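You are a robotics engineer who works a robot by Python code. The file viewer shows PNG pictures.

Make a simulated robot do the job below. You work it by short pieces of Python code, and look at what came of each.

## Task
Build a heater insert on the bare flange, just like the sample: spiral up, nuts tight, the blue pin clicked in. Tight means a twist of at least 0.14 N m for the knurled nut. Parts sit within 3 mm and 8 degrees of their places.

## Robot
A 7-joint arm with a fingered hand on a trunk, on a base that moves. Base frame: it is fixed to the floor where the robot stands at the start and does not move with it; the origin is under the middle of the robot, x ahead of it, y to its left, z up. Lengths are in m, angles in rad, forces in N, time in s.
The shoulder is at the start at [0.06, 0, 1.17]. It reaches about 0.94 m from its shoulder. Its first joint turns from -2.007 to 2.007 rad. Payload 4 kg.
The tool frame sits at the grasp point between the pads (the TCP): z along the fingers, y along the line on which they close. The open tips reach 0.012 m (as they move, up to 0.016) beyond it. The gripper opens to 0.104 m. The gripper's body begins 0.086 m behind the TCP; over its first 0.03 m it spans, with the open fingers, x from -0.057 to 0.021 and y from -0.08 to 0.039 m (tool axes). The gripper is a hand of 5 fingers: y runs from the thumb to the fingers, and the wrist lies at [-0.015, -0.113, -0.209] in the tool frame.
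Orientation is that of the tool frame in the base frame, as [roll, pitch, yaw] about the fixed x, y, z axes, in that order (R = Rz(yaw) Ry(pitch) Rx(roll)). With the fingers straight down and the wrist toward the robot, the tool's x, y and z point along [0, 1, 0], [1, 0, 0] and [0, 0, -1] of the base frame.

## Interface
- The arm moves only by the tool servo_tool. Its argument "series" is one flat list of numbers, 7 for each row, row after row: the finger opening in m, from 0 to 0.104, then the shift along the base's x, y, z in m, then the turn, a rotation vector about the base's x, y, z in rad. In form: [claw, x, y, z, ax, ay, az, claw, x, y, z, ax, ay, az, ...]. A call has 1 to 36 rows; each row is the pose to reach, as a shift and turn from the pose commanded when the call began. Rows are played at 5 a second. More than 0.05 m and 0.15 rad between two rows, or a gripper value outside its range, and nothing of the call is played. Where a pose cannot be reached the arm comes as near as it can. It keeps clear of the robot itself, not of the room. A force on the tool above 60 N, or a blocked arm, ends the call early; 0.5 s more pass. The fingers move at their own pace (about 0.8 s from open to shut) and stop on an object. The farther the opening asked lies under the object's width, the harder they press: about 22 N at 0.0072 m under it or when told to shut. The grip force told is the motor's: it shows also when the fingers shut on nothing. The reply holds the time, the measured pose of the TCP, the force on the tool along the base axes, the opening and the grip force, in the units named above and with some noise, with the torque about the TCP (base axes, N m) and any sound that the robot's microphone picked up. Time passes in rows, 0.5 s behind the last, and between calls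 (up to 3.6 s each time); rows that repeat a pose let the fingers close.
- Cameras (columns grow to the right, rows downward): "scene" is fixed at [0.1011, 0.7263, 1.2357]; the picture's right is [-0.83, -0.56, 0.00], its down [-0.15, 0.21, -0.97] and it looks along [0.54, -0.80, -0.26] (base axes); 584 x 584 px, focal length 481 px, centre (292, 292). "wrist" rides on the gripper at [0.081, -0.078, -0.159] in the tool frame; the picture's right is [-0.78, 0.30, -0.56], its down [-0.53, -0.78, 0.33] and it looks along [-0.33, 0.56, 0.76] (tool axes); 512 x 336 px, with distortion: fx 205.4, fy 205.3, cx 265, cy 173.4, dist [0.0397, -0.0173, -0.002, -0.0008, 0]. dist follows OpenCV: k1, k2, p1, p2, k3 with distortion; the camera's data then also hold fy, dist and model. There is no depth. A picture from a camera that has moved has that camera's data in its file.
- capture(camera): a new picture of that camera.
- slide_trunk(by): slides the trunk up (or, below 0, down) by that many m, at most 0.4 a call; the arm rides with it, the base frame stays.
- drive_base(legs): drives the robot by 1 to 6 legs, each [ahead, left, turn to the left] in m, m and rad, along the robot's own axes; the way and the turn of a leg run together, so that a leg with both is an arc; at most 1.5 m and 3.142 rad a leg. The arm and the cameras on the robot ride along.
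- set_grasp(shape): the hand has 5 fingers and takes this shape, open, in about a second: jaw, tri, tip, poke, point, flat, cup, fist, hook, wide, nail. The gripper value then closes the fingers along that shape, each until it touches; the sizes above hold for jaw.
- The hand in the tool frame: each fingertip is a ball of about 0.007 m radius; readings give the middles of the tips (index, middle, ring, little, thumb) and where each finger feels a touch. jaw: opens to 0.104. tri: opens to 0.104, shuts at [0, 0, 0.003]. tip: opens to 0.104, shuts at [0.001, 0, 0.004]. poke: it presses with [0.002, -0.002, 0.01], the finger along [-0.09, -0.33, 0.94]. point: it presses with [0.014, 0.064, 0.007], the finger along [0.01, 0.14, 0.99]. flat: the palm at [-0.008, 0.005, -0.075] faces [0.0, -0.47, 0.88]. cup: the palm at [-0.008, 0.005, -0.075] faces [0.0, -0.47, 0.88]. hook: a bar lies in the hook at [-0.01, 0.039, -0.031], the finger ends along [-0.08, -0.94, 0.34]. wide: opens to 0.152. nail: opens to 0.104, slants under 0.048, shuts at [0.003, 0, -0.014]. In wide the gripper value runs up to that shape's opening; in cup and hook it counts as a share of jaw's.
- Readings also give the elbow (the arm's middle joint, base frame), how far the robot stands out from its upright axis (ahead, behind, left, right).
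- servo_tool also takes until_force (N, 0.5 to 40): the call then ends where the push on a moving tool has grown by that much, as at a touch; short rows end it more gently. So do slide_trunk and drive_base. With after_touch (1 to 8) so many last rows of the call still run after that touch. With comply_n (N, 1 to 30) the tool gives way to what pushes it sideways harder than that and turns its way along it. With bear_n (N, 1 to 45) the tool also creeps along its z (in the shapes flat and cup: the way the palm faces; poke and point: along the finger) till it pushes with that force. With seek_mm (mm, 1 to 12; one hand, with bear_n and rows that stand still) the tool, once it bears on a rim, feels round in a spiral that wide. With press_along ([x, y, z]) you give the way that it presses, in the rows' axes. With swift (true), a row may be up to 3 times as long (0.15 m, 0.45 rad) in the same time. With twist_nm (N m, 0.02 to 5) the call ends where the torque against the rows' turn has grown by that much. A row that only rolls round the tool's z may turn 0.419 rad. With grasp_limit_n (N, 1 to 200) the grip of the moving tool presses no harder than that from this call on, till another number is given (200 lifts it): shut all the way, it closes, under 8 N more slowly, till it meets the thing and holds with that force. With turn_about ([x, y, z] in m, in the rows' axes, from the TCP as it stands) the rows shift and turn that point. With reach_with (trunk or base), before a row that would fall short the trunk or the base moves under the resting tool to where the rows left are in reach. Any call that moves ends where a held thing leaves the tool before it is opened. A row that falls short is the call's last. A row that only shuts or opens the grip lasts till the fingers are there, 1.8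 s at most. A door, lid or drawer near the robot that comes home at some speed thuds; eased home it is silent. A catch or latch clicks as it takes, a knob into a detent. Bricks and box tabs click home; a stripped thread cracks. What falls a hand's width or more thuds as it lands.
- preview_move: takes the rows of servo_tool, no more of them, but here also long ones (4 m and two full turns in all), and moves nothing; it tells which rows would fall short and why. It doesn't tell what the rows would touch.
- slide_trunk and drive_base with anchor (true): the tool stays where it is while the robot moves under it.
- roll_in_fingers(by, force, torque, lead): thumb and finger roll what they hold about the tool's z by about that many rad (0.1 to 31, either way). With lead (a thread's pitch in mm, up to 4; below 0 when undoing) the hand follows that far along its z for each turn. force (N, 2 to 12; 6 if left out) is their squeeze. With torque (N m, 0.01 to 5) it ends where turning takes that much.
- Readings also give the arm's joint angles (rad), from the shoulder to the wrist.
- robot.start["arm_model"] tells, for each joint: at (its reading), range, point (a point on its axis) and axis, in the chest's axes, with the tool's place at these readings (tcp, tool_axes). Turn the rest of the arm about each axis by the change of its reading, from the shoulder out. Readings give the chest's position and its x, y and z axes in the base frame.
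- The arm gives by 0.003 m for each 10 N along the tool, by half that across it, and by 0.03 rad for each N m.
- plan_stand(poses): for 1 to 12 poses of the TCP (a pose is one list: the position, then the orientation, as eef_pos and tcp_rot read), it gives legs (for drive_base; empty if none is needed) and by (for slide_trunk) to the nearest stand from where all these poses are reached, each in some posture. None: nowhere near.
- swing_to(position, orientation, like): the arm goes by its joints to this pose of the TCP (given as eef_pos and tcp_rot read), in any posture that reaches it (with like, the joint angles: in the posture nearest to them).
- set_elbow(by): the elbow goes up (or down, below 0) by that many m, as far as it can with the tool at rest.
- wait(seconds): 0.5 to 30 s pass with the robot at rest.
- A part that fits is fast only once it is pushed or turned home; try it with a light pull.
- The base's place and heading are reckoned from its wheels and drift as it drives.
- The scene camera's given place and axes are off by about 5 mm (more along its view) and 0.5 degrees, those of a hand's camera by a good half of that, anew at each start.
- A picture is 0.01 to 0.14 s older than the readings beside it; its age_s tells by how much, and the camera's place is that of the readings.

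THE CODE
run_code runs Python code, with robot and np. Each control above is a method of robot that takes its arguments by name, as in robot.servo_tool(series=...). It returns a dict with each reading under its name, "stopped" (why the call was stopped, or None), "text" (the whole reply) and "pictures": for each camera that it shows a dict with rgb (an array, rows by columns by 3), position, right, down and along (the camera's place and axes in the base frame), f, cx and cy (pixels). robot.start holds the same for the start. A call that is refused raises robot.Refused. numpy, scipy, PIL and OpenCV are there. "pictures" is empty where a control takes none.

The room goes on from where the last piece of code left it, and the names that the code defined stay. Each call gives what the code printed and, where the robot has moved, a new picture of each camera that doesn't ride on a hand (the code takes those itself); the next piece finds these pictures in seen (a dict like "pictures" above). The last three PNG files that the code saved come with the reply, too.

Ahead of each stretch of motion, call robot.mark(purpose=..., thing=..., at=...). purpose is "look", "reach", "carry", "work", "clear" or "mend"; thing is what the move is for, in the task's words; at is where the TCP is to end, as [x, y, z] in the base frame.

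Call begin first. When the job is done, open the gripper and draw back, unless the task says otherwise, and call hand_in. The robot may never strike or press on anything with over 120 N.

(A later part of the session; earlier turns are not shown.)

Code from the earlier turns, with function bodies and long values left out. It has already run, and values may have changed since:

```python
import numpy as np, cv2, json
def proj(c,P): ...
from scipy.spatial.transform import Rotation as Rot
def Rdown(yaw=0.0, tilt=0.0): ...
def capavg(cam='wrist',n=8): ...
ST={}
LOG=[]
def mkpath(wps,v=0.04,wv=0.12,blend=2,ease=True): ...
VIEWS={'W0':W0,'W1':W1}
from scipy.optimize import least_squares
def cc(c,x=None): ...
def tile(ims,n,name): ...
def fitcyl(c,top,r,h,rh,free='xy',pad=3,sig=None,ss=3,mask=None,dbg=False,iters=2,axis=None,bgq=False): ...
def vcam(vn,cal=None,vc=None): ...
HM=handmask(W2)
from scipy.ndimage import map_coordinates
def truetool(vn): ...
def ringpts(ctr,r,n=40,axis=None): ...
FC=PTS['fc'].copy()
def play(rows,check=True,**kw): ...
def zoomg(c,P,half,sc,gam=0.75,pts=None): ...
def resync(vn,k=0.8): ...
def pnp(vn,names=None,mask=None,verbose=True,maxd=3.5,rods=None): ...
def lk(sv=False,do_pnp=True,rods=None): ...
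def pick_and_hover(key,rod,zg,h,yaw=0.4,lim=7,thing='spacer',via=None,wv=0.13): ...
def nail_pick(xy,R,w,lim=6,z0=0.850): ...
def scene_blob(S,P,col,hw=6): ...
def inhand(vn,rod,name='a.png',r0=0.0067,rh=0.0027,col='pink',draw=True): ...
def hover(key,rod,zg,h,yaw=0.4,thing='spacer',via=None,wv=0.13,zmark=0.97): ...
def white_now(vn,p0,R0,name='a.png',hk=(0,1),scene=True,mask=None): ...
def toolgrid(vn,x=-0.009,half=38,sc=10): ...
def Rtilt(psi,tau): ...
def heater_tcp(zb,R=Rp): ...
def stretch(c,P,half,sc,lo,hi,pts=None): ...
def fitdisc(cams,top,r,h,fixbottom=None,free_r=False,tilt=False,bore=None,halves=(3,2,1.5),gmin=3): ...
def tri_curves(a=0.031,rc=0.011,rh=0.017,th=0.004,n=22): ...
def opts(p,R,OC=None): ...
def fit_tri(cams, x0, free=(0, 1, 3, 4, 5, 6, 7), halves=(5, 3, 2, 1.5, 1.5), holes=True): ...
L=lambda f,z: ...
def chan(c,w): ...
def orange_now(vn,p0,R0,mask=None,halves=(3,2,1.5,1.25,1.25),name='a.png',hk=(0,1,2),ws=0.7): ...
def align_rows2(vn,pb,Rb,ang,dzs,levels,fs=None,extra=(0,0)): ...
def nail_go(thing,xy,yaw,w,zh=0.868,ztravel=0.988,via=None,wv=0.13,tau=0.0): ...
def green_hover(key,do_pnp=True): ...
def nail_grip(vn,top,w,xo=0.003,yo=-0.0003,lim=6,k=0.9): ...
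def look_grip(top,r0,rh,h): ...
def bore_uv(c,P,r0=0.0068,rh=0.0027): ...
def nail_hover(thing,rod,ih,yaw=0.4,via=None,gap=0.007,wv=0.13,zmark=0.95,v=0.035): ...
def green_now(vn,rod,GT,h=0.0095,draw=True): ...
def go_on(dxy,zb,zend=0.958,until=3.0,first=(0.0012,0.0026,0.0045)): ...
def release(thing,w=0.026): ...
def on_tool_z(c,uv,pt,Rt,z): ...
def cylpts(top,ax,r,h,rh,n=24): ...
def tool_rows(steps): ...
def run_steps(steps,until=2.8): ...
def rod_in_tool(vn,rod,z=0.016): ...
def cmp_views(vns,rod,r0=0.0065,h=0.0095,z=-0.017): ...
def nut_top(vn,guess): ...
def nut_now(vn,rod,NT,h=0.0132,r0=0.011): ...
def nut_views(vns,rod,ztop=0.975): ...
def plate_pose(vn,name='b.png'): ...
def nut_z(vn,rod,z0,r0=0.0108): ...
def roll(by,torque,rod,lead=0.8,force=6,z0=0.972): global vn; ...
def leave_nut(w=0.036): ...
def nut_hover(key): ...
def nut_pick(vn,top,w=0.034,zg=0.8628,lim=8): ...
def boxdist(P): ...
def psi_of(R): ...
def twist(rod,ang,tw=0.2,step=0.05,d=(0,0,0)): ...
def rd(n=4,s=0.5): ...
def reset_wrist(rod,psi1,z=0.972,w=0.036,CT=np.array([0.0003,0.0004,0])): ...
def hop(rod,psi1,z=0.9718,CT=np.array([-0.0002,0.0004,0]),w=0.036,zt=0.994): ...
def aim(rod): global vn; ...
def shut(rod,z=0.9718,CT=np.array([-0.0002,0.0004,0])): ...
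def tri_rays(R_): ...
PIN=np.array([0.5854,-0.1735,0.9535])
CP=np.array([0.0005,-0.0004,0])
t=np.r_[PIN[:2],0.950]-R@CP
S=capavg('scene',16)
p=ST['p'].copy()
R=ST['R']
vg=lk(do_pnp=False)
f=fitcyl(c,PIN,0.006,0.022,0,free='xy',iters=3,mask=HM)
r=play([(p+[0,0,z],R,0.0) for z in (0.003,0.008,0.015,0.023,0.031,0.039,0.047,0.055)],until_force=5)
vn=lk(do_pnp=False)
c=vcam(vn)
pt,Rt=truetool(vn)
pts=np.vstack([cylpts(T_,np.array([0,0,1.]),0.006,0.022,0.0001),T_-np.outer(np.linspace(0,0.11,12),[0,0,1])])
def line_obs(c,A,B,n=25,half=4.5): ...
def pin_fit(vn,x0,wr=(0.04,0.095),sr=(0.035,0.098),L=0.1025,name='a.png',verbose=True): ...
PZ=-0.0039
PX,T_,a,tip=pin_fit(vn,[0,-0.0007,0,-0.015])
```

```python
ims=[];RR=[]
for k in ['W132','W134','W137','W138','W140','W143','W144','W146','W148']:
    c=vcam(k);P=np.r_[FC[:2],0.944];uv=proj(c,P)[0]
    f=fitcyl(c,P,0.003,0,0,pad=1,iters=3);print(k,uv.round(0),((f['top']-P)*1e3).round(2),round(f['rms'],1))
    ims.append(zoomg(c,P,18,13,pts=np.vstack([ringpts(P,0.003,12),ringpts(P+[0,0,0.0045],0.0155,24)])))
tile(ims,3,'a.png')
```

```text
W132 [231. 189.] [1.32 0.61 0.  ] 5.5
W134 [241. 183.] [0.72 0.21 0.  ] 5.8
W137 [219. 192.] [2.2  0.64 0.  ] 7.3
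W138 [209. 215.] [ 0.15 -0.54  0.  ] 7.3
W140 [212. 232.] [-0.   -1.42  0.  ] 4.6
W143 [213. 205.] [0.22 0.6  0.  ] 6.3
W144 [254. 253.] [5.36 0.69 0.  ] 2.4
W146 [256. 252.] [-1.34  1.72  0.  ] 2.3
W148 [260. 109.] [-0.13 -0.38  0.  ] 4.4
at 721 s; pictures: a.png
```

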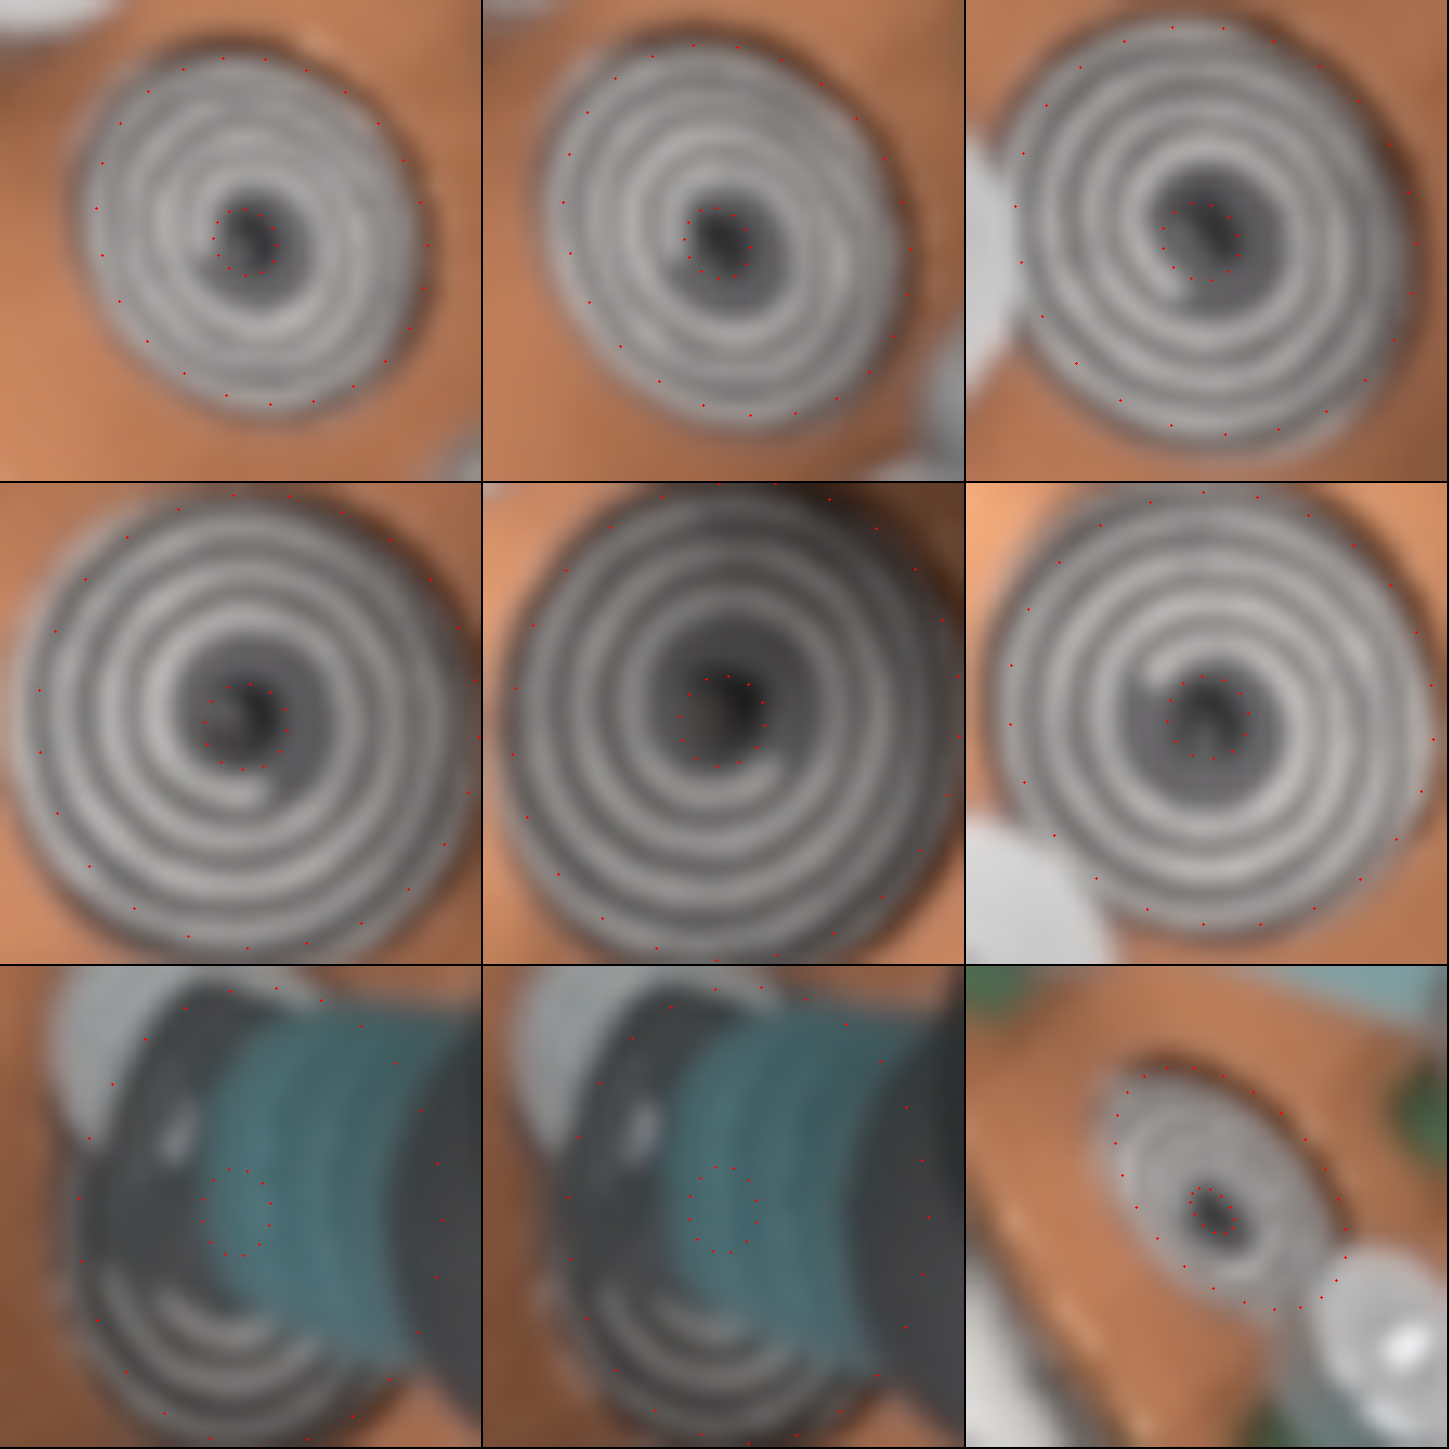

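```python
resync(vn,0.7)
PL=0.1025
def pin_pose(x,tipxyz,psi=0.6):
    a=np.r_[x[2:4],1];a/=np.linalg.norm(a);w=np.cross(a,[0,0,1.]);Rf=Rot.from_rotvec(w).as_matrix();R=Rdown(psi)@Rf
    return np.array(tipxyz)-R@(np.r_[x[:2],PZ]+PL*a),R
t,R=pin_pose(PX,np.r_[FC[:2],0.952]);print(t,R[:,2]);p=ST['p'].copy()
rows=mkpath([(p+[0.003,0.003,0.03],None,0.0,0.025),((0.625,-0.135,1.092),R,0.0,0.03),(t+[-0.012,-0.012,0.043],R,0.0,0.03),(t+[0,0,0.032],R,0.0,0.015),(t+[0,0,0.008],R,0.0,0.015),(t,R,0.0,0.008),(t,R,0.0)],0.03,0.1,1.5)
print(np.array([q[0]+q[1]@[0,-0.003,0.0986] for q in rows]).round(3))
r=play(rows)
vn=lk(do_pnp=False);pnp(vn,mask=HM);VIEWS[vn]['S']=capavg('scene',24)
PX,T_,a,tip=pin_fit(vn,PX,wr=(0.04,0.085),sr=(0.03,0.068));print('tip to bore',((FC[:2]-tip[:2])*1e3).round(2))
```

```text
[ 0.7075 -0.0538  1.0506] [ 0.0163  0.0193 -0.9997]
[[ 0.585 -0.174  0.915]
 [ 0.59  -0.169  0.936]
 [ 0.602 -0.157  0.959]
 [ 0.616 -0.143  0.98 ]
 [ 0.634 -0.125  0.992]
 [ 0.654 -0.105  0.994]
 [ 0.675 -0.084  0.995]
 [ 0.693 -0.067  0.993]
 [ 0.703 -0.057  0.986]
 [ 0.707 -0.054  0.973]
 [ 0.707 -0.054  0.96 ]
 [ 0.707 -0.054  0.953]
 [ 0.707 -0.054  0.952]]
t 723.8 p [0.7067, -0.0534, 1.0504] yaw 0.596 z [ 0.0177  0.0337 -0.9993] F [0.2, 0.4, -0.9] T [-0.01, -0.01, 0.05] w 0.0095 g 10.0 stop None ['touch: [[0.0007, 0.0063, 0.004], -, -, -, [-0.0007, -0.0069, 0.0036]]', "joints allow a turn about the tool's z of: [4.014, -2.618]"]
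   read-cmd [-0.8  0.4 -0.2] q [-0.094, 0.559, -0.536, 1.744, 1.22, 0.867, -1.735] chest z 1.1669
W152 n 8 med 0.07 bad [] rods [] true [ 0.7073 -0.0528  1.0509] -read [0.6 0.6 0.5] -cmd [-0.2  1.   0.2] [14.  -0.3 -5.3]
W152 top in tool [-0.2  -0.38] lean tool [-0.0049 -0.013 ] axis base [ 0.0088  0.0219 -0.9997] tip [ 0.708  -0.0511  0.9523] res w 0.3 s 0.06 n 13 40
tip to bore [-0.81 -3.26]
at 724 s; pictures: scene, a.png
```

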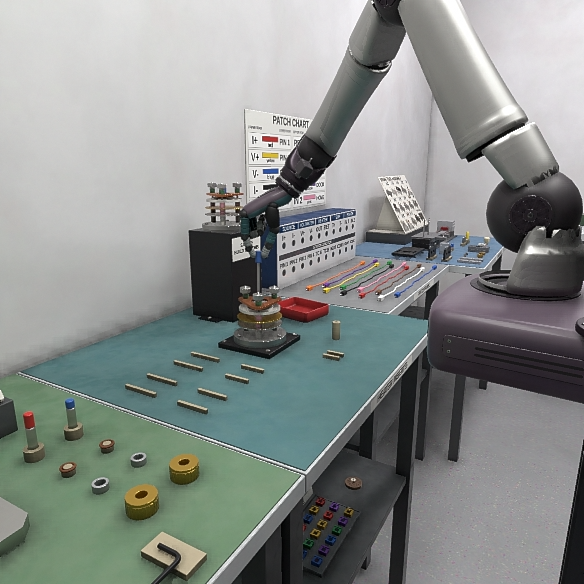

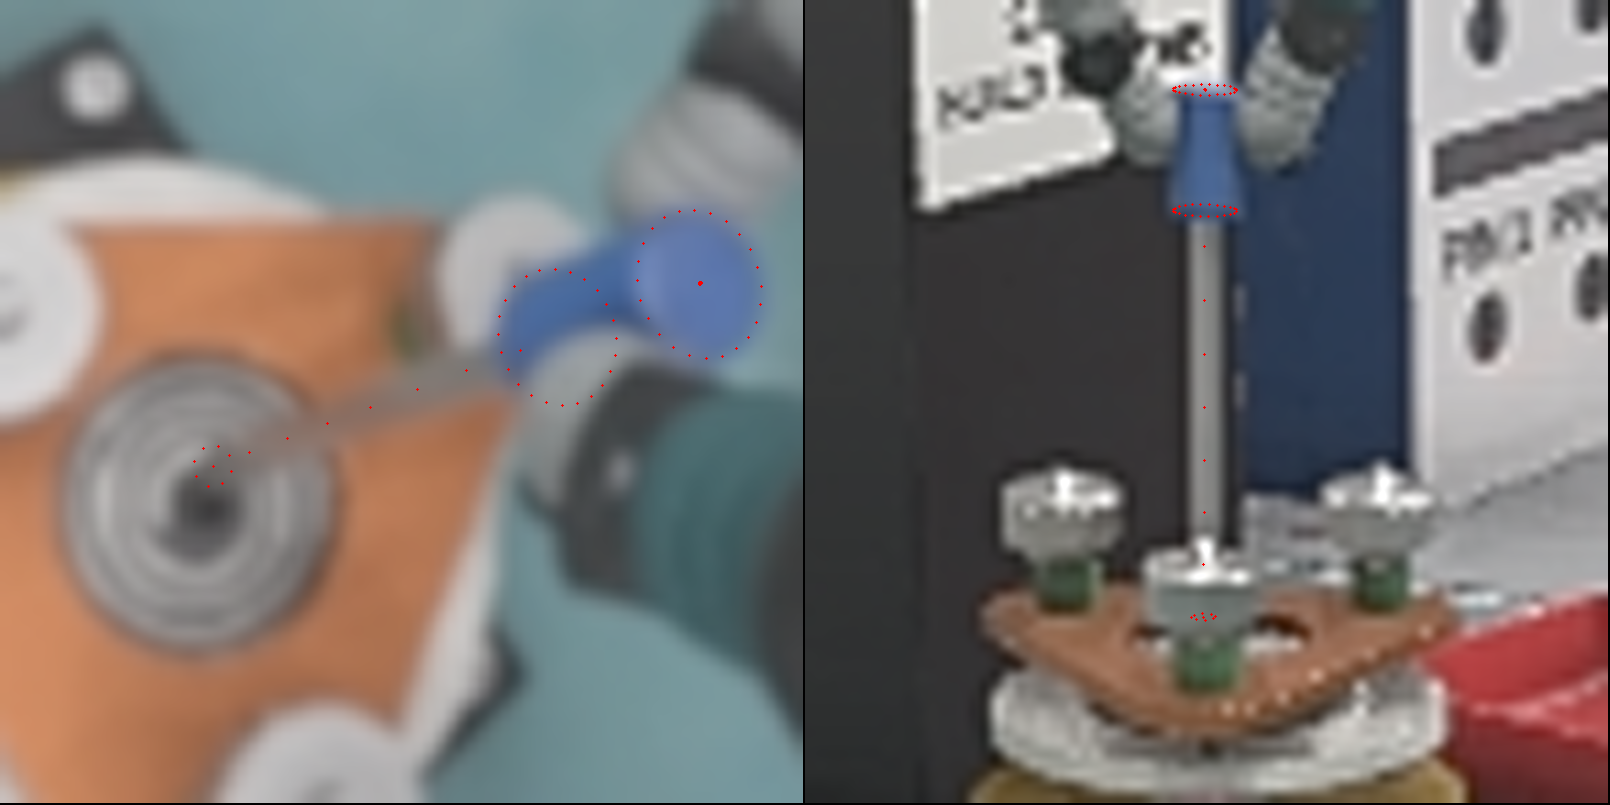

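```python
X0=np.array([-0.00022,-0.00052,-0.0067,-0.0244])
def pin_line(vn,x):
    pt,Rt=truetool(vn);a=np.r_[x[2:4],1];return pt+Rt@np.r_[x[:2],PZ],Rt@(a/np.linalg.norm(a))
ims=[]
for k in ['W151',vn]:
    c=vcam(k);T0,a0=pin_line(k,X0)
    o=line_obs(c,T0+0.035*a0,T0+0.095*a0,13,4.5);print(k,o[3].round(2),o[2].round(1))
    o=line_obs(chan(c,[1,0,-1]),T0+0.035*a0,T0+0.095*a0,13,4.5);print(k,o[3].round(2),o[2].round(1))
    pts=np.vstack([T0+np.outer(np.linspace(0.03,PL,10),a0),ringpts(T0+PL*a0,0.0023,8),ringpts(np.r_[FC[:2],0.944],0.003,12)])
    ims.append(stretch(c,T0+0.075*a0,22,17,60,200,pts=pts))
T0,a0=pin_line(vn,X0);print(T0,a0,T0+PL*a0)
cs=cc(VIEWS[vn]['S']);print(proj(cs,[T0+0.03*a0,T0+0.068*a0]),proj(cs,[T_+0.03*a,T_+0.068*a]))
print(VIEWS[vn]['S']['f32'][262:286:2,253:265].mean(2).round(0))
tile(ims,2,'a.png')
```

```text
W151 [ 0.01 -0.08 -0.07  0.01  0.    0.   -0.   -0.03 -0.08 -0.02  0.1   0.09 -0.09] [3.2 6.4 5.8 4.9 5.5 6.  6.  5.  5.6 6.3 6.9 2.4 2.1]
W151 [ 0.84 -0.04 -0.09 -0.05 -0.1  -0.11 -0.08 -0.09 -0.13 -0.12  0.02  0.18  0.64] [0.2 2.5 2.8 2.7 2.8 2.7 2.4 2.7 2.6 2.7 2.6 1.8 0.6]
W152 [ 0.27  0.32  0.38  0.61  0.48  0.39  0.37  0.39 -0.79  1.1   0.69  0.09  0.05] [0.7 0.5 0.6 0.5 1.3 2.4 2.7 2.2 0.3 2.3 1.2 2.8 1.7]
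W152 [ 0.3   0.26  0.31  0.41  0.45  0.42  0.33  0.22 -0.4   0.53  0.73  0.95  0.98] [0.7 0.5 0.6 0.7 2.  3.1 3.7 6.3 0.4 1.2 2.1 1.6 0.9]
[ 0.707  -0.0534  1.0547] [ 0.0003  0.014  -0.9999] [ 0.707  -0.052   0.9522]
[[258.0822 264.9466]
 [258.2416 282.7217]] [[257.8476 264.9494]
 [257.8006 282.7306]]
[[ 33.  32.  47.  47.  60.  67.  62.  55.  61.  39.  40.  42.]
 [ 33.  33.  31.  29. 100.  92.  72.  29.  38.  40.  40.  40.]
 [ 33.  33.  31.  29. 104. 102.  76.  29.  37.  39.  40.  39.]
 [ 33.  33.  30.  29. 106. 109.  83.  27.  36.  38.  39.  39.]
 [ 33.  33.  30.  29. 105. 110.  85.  28.  61.  37.  39.  39.]
 [ 33.  33.  30.  29. 105. 111.  86.  27.  41.  37.  39.  39.]
 [ 33.  33.  30.  29. 106. 112.  87.  28.  37.  39.  39.  39.]
 [ 33.  33.  30.  29. 106. 114.  87.  27.  36.  37.  38.  39.]
 [ 33.  33.  30.  28. 105. 115.  86.  26.  61.  36.  36.  37.]
 [ 33.  33.  31.  29. 105. 114.  88.  27.  39.  35.  37.  37.]
 [ 32.  32.  30.  29. 104. 109.  88.  28.  34.  34.  36.  36.]
 [ 33.  33.  31.  28. 103. 107.  87.  28.  34.  31.  33.  34.]]
at 724 s; pictures: a.png
```

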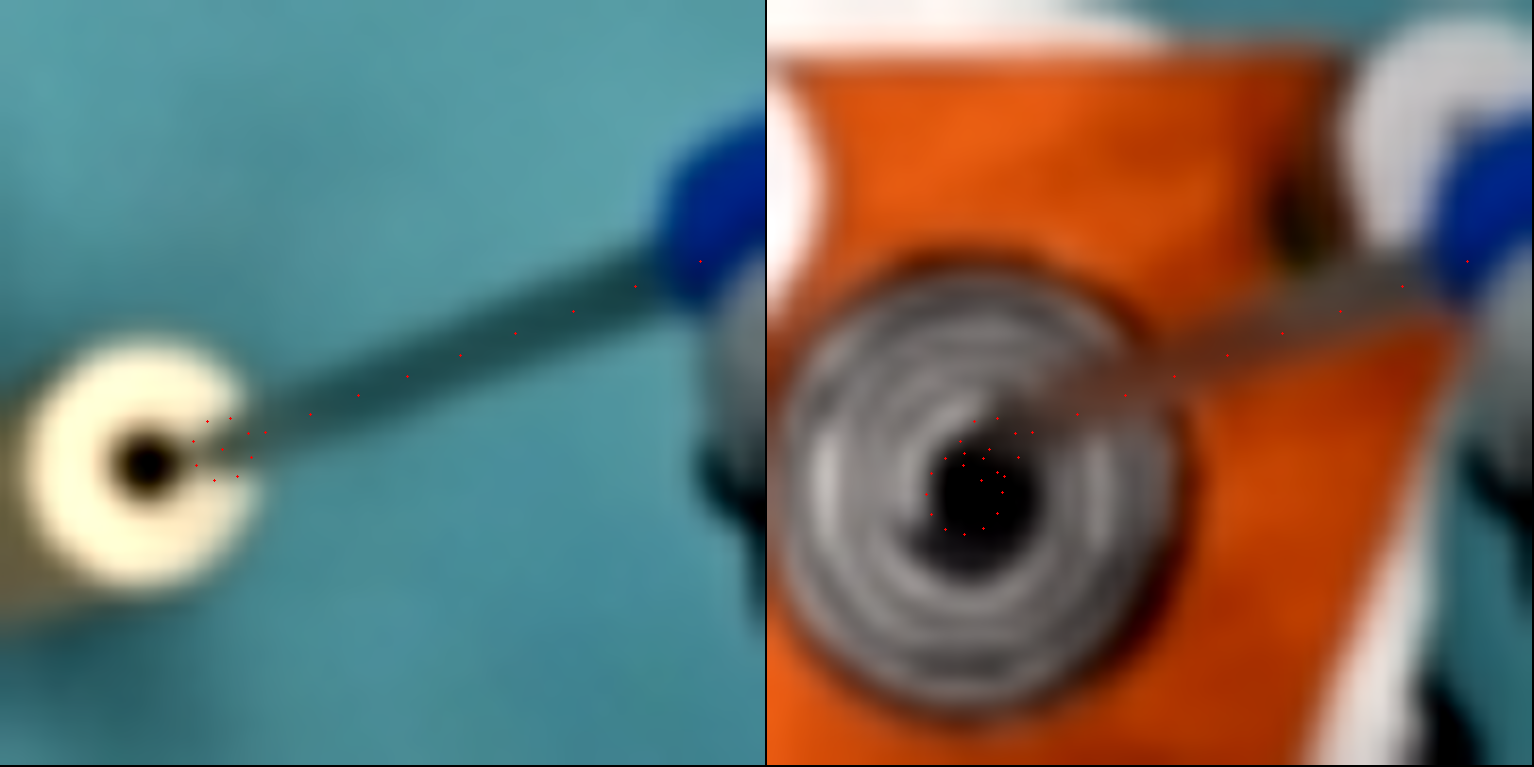

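```python
def pin_to(vn,x,z,dxy=(0,0)):
    pt,Rt=truetool(vn);T0,a0=pin_line(vn,x);dR=Rot.from_rotvec(np.cross(a0,[0,0,-1.])).as_matrix();Rn=dR@Rt
    a=np.r_[x[2:4],1];a/=np.linalg.norm(a);pn=np.r_[FC[:2]+dxy,z]-Rn@(np.r_[x[:2],PZ]+PL*a)
    return ST['p']+pn-pt,dR@ST['R']
PX=np.array([-0.0002,-0.0004,-0.004,-0.018])
t,R=pin_to(vn,PX,0.9472);print((t-ST['p'])*1e3,Rot.from_matrix(R@ST['R'].T).as_rotvec())
r=play(mkpath([(t,R,0.0,0.003),(t,R,0.0)],0.003,0.01,1.0))
vn=lk(do_pnp=False);pnp(vn,mask=HM);VIEWS[vn]['S']=capavg('scene',24)
def pin_check(vn,x,smax=0.07):
    c=vcam(vn);cs=cc(VIEWS[vn]['S']);T0,a0=pin_line(vn,x)
    o=line_obs(chan(c,[1,0,-1]),T0+0.05*a0,T0+0.075*a0,6,4.5);print('wrist off',o[3].round(2),o[2].round(1))
    o=line_obs(cs,T0+0.028*a0,T0+smax*a0,10,3);print('scene off',o[3].round(2))
    print('axis',a0.round(4),'tip',(T0+PL*a0).round(4),'to bore',((FC[:2]-(T0+PL*a0)[:2])*1e3).round(2))
    pts=np.vstack([T0+np.outer(np.linspace(0.03,PL,10),a0),ringpts(T0+PL*a0,0.0023,8),ringpts(np.r_[FC[:2],0.944],0.003,12)])
    tile([stretch(c,T0+0.075*a0,22,17,40,200,pts=pts),zoomg(cs,T0+0.06*a0,34,11,pts=pts),stretch(c,np.r_[FC[:2],0.944],11,34,40,180)],2,'a.png')
pin_check(vn,PX,0.062)
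```

```text
[ 0.0848 -1.0799 -5.0548] [-0.0199  0.0041  0.    ]
t 724.7 p [0.7071, -0.0541, 1.0453] yaw 0.593 z [ 0.0135  0.0115 -0.9998] F [0.0, 0.1, -0.4] T [0.0, -0.02, 0.01] w 0.0095 g 10.0 stop None ['touch: [[0.0009, 0.006, 0.0043], -, -, -, [0.001, -0.0065, 0.004]]', "joints allow a turn about the tool's z of: [4.014, -2.618]"]
   read-cmd [-0.5  0.8 -0.3] q [-0.122, 0.569, -0.562, 1.747, 1.227, 0.855, -1.744] chest z 1.1666
W153 n 8 med 0.10 bad [] rods [] true [ 0.7075 -0.0536  1.0462] -read [0.4 0.5 0.9] -cmd [-0.1  1.3  0.6] [12.4 -2.4 -6.6]
wrist off [-0.09  0.02 -0.02 -0.03  0.02 -0.04] [1.9 4.8 6.5 4.2 1.5 1. ]
scene off [-0.21 -0.16 -0.09 -0.1  -0.17 -0.15 -0.07 -0.04 -0.06 -0.27]
axis [ 0.0019 -0.0016 -1.    ] tip [ 0.7074 -0.0542  0.9476] to bore [-0.26 -0.18]
at 725 s; pictures: scene, a.png
```

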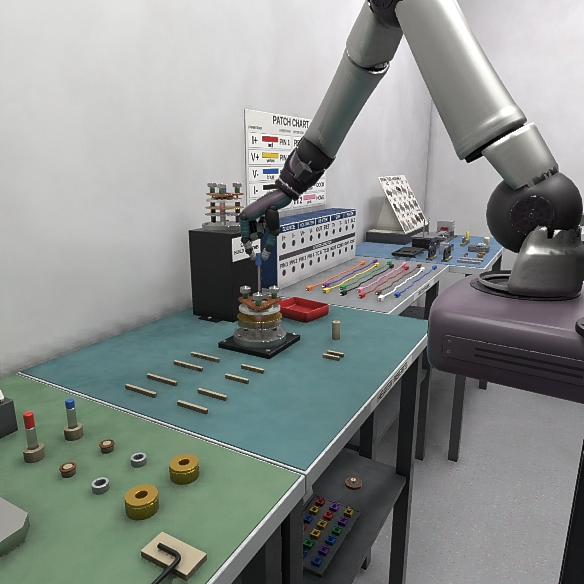

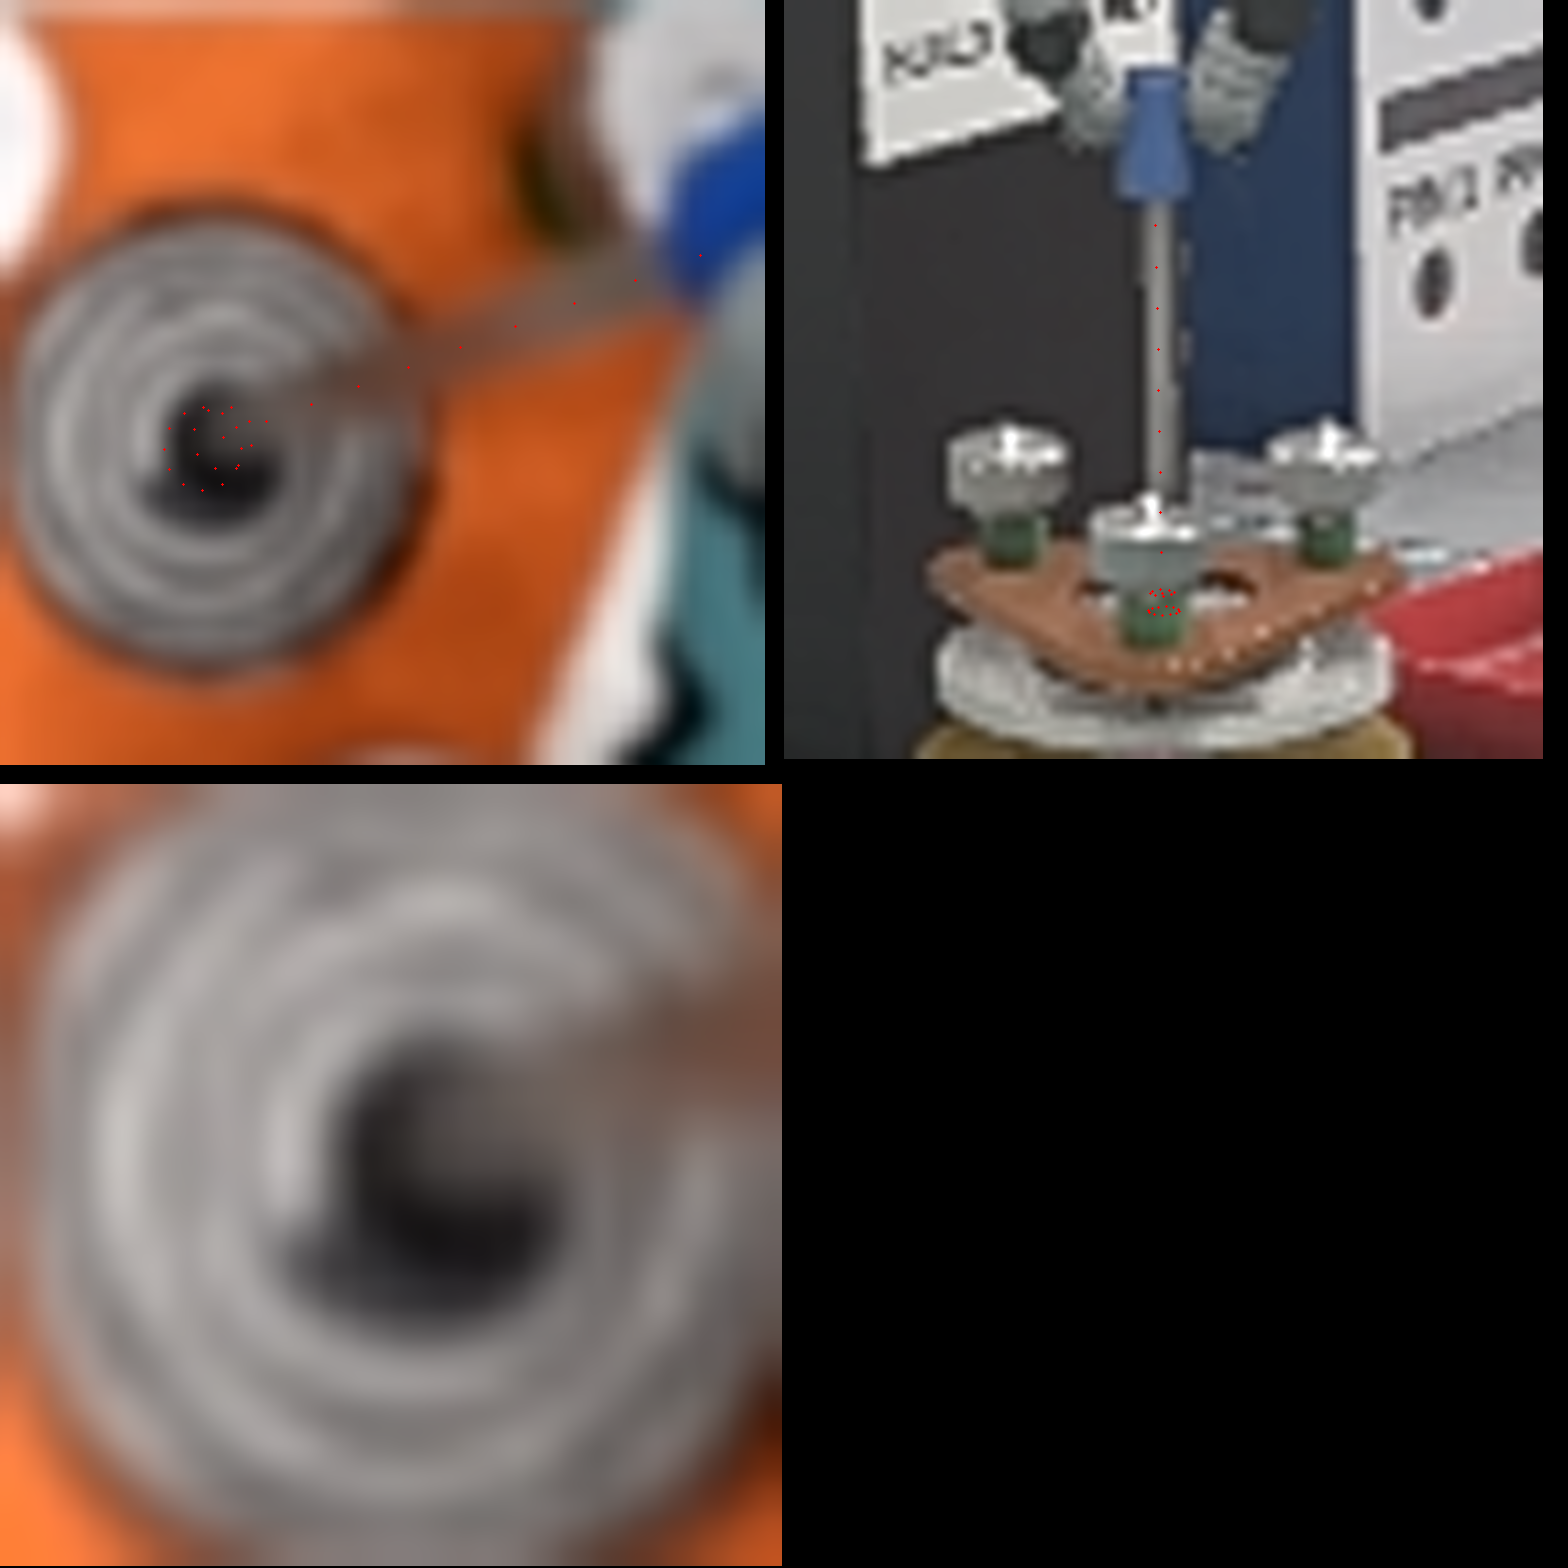

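```python
def down(steps,dxy=(0,0),until=2.8):
    global vn
    p=ST['p'].copy();R=ST['R'];rows=[(p+[dxy[0],dxy[1],-1e-3*z],R,0.0) for z in steps];z0=ST['mp'][2]
    r=play(rows,until_force=until)
    if r['stopped']: ST['p']=np.r_[p[:2]+dxy,p[2]-(z0-ST['mp'][2])];ST['R']=R;print('STOPPED after %.1f mm'%((z0-ST['mp'][2])*1e3))
    vn=lk(do_pnp=False);pnp(vn,mask=HM);VIEWS[vn]['S']=capavg('scene',24);print(r['fingertips']);return r
r=down([1.5,3,4.5,6,8,10.5,12.5,15,18,21],dxy=(-0.0003,-0.0003));pin_check(vn,PX,0.045)
```

```text
t 727.1 p [0.7079, -0.0545, 1.0253] yaw 0.593 z [ 0.0151  0.0126 -0.9998] F [0.3, 0.2, 0.5] T [0.0, 0.0, 0.01] w 0.0077 g 10.3 stop None ['touch: [[0.0012, 0.0057, 0.0046], -, -, -, [0.0013, -0.0074, 0.0032]]', "joints allow a turn about the tool's z of: [4.014, -2.793]"]
   read-cmd [0.6 0.7 0.7] q [-0.098, 0.604, -0.532, 1.759, 1.276, 0.833, -1.805] chest z 1.1666
W154 n 8 med 0.09 bad [] rods [] true [ 0.7073 -0.055   1.0253] -read [-0.6 -0.5  0. ] -cmd [-0.   0.1  0.8] [12.  -3.1 -7.2]
[[0.0013, 0.0092, 0.0039], [-0.0082, -0.002, -0.0593], [-0.0247, -0.0042, -0.0669], [-0.0371, -0.0051, -0.071], [0.0006, -0.0114, 0.0017]]
wrist off [ 0.15 -0.86  0.41  0.45  0.33  0.51] [1.4 0.2 2.6 1.8 1.4 1.1]
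scene off [-0.04 -0.12 -0.12 -0.07 -0.05 -0.02 -0.02 -0.01 -0.01 -0.01]
axis [ 0.0026 -0.0021 -1.    ] tip [ 0.7073 -0.0557  0.9267] to bore [-0.12  1.34]
at 727 s; pictures: scene, a.png
```

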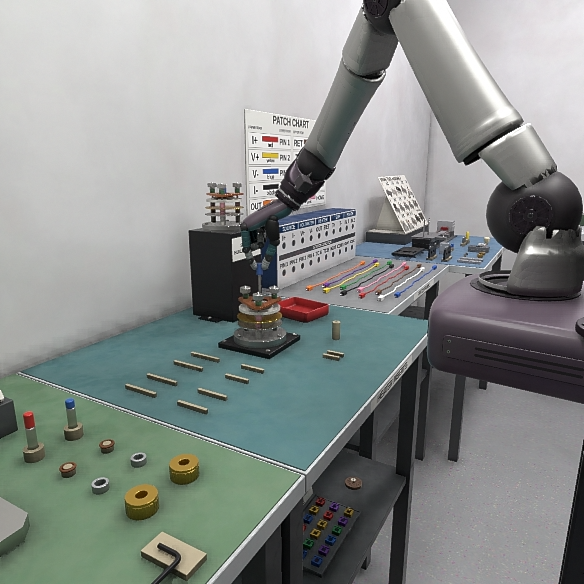

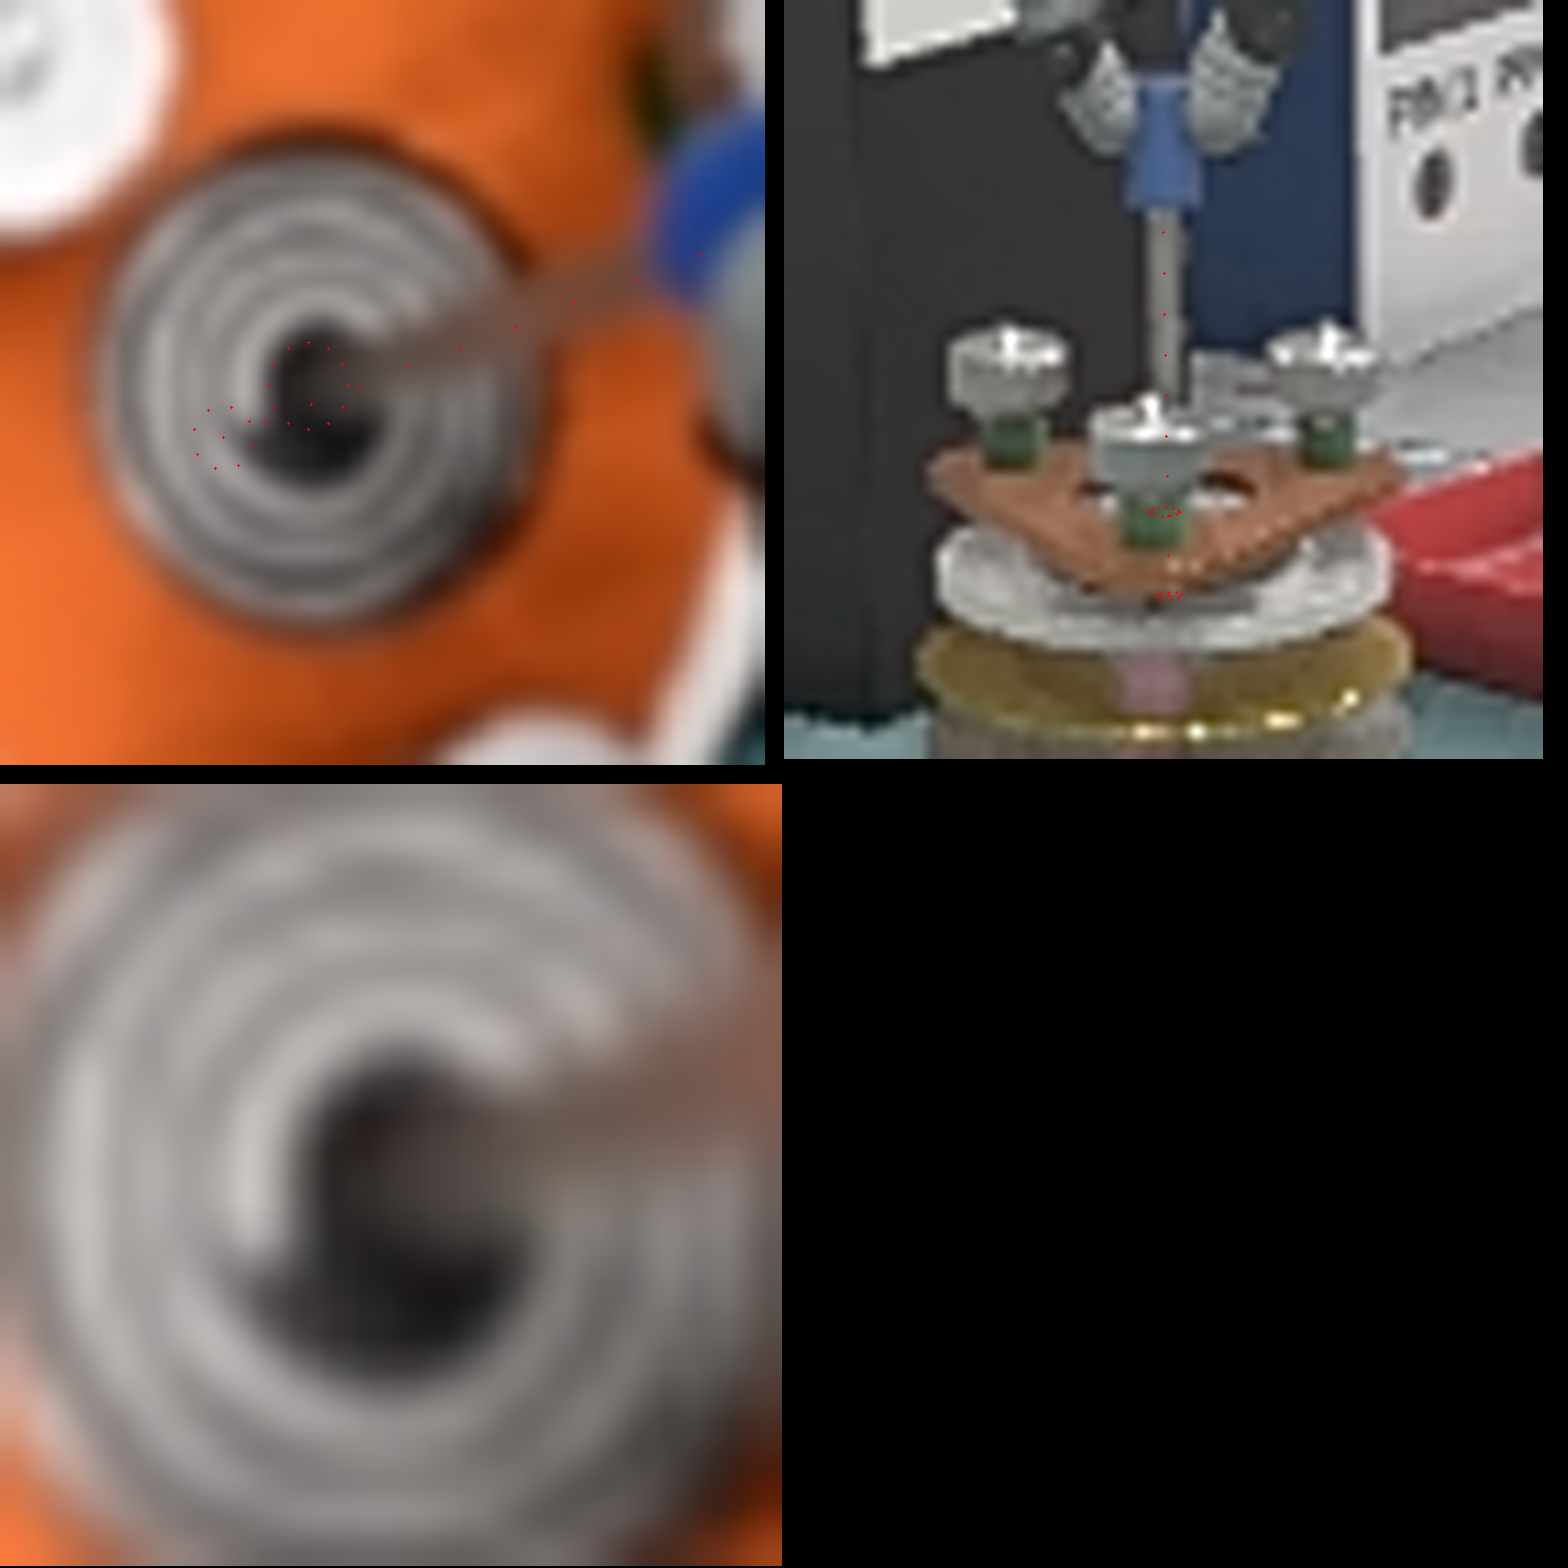

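```python
r=down([2,5,8,10.5,13,16,20,23.5,26,28.5,31.5,36,41,45],dxy=(0.0,0.0011))
def head_check(vn):
    c=vcam(vn);pt,Rt=truetool(vn);T0,a0=pin_line(vn,PX);f=fitcyl(c,T0,0.006,0,0,pad=1,iters=3);e=on_tool_z(c,f['uv'],pt,Rt,PZ)
    print('head in tool',(e*1e3).round(2),'head',(pt+Rt@e).round(4),'to axis',((FC[:2]-(pt+Rt@e)[:2])*1e3).round(2))
    cs=cc(VIEWS[vn]['S']);pts=np.vstack([cylpts(T0,-a0,0.006,0.023,0.0001),T0+np.outer(np.linspace(0.03,PL,10),a0),ringpts(np.r_[FC[:2],0.944],0.003,12)])
    tile([stretch(c,T0+0.02*a0,36,11,20,220,pts=pts),zoomg(cs,np.r_[FC[:2],0.935],36,11,pts=pts)],2,'a.png')
head_check(vn)
```

```text
t 729.2 p [0.7071, -0.0544, 1.0122] yaw 0.593 z [ 0.0135  0.0115 -0.9998] F [0.0, -0.4, -1.3] T [-0.01, -0.01, 0.0] w 0.0067 g 10.1 stop stopped in row 7: the force on the tool changed by as much as was asked; the commanded pose now lies on the row's line, as far along as the tool got ['touch: [[0.0013, 0.0063, 0.0022], -, -, -, [0.0011, -0.0069, 0.0015]]', "joints allow a turn about the tool's z of: [4.014, -2.793]", "stopped in row 7: the force on the tool changed by as much as was asked; the commanded pose now lies on the row's line, as far along as the tool got"]
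   read-cmd [0. 0. 0.] q [-0.086, 0.627, -0.511, 1.765, 1.306, 0.817, -1.838] chest z 1.1666
STOPPED after 13.1 mm
W155 n 8 med 0.09 bad [] rods [] true [ 0.7078 -0.0536  1.0126] -read [0.7 0.8 0.4] -cmd [0.5 0.5 1.1] [10.3 -3.  -6.6]
[[0.0015, 0.0068, 0.0025], [-0.0082, -0.002, -0.0593], [-0.0247, -0.0042, -0.0669], [-0.0371, -0.0051, -0.071], [0.0012, -0.0094, 0.0019]]
head in tool [ 7.69 -3.34 -3.9 ] head [ 0.7006 -0.0491  1.0164] to axis [ 6.52 -5.2 ]
at 729 s; pictures: scene, a.png
```

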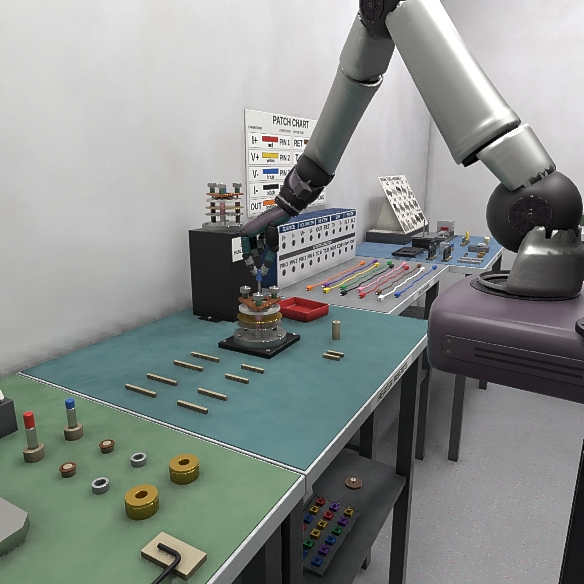

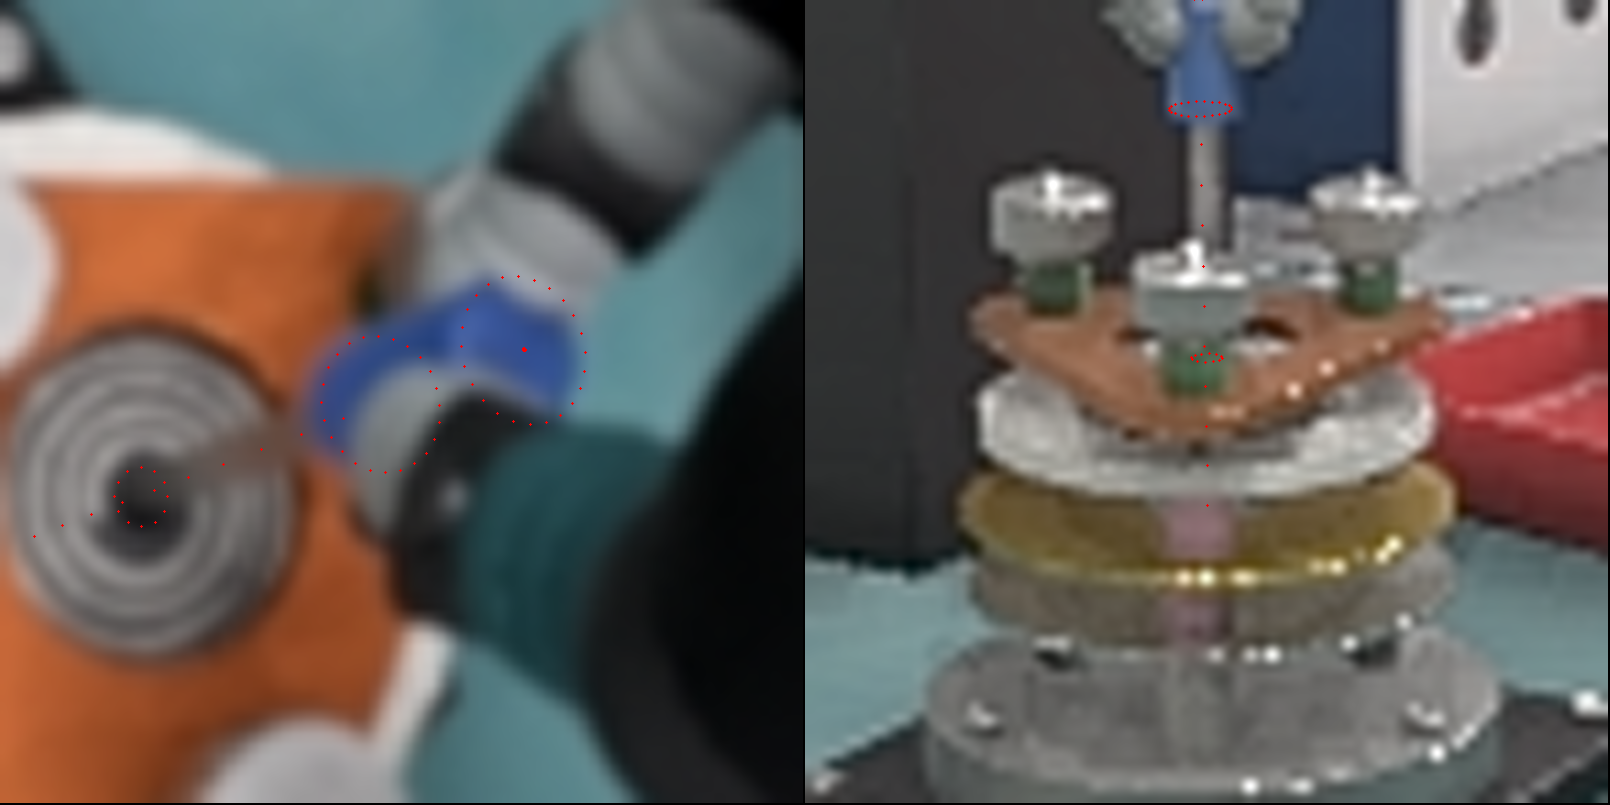

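```python
ims=[];ims2=[]
for k in ['W151','W153','W154','W155']:
    T0,a0=pin_line(k,PX);c=vcam(k);cs=cc(VIEWS[k]['S'])
    ims.append(stretch(c,T0+0.008*a0,20,10,20,220));ims2.append(zoomg(cs,T0+0.008*a0,13,15,pts=np.array([T0,T0+0.023*a0])))
tile(ims+ims2,4,'a.png')
for l in LOG[-8:]: print(l['time_s'],l['gripper_width'],l['grasp_force'],l['fingertips'][0],l['fingertips'][4],l.get('touch'))
```

```text
708.4 0.0927 0.0 [-0.0004, 0.0569, 0.0033] [-0.0007, -0.059, 0.0022] None
716.2 0.0306 0.0 [0.0002, 0.0202, 0.0034] [-0.0004, -0.0217, 0.0026] None
718.2 0.0107 10.1 [0.0011, 0.0099, 0.0046] [0.0003, -0.0115, 0.0018] [[0.0004, 0.0065, 0.004], None, None, None, [-0.0001, -0.0073, 0.0031]]
720.9 0.0107 10.0 [0.0011, 0.0099, 0.0046] [0.0003, -0.0115, 0.0018] [[0.0007, 0.0059, 0.0039], None, None, None, [0.0002, -0.0063, 0.0033]]
723.8 0.0095 10.0 [0.0011, 0.0099, 0.0046] [0.0002, -0.0119, 0.0032] [[0.0007, 0.0063, 0.004], None, None, None, [-0.0007, -0.0069, 0.0036]]
724.7 0.0095 10.0 [0.0011, 0.0099, 0.0046] [0.0002, -0.0119, 0.0032] [[0.0009, 0.006, 0.0043], None, None, None, [0.001, -0.0065, 0.004]]
727.1 0.0077 10.3 [0.0013, 0.0092, 0.0039] [0.0006, -0.0114, 0.0017] [[0.0012, 0.0057, 0.0046], None, None, None, [0.0013, -0.0074, 0.0032]]
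729.2 0.0067 10.1 [0.0015, 0.0068, 0.0025] [0.0012, -0.0094, 0.0019] [[0.0013, 0.0063, 0.0022], None, None, None, [0.0011, -0.0069, 0.0015]]
at 729 s; pictures: a.png
```

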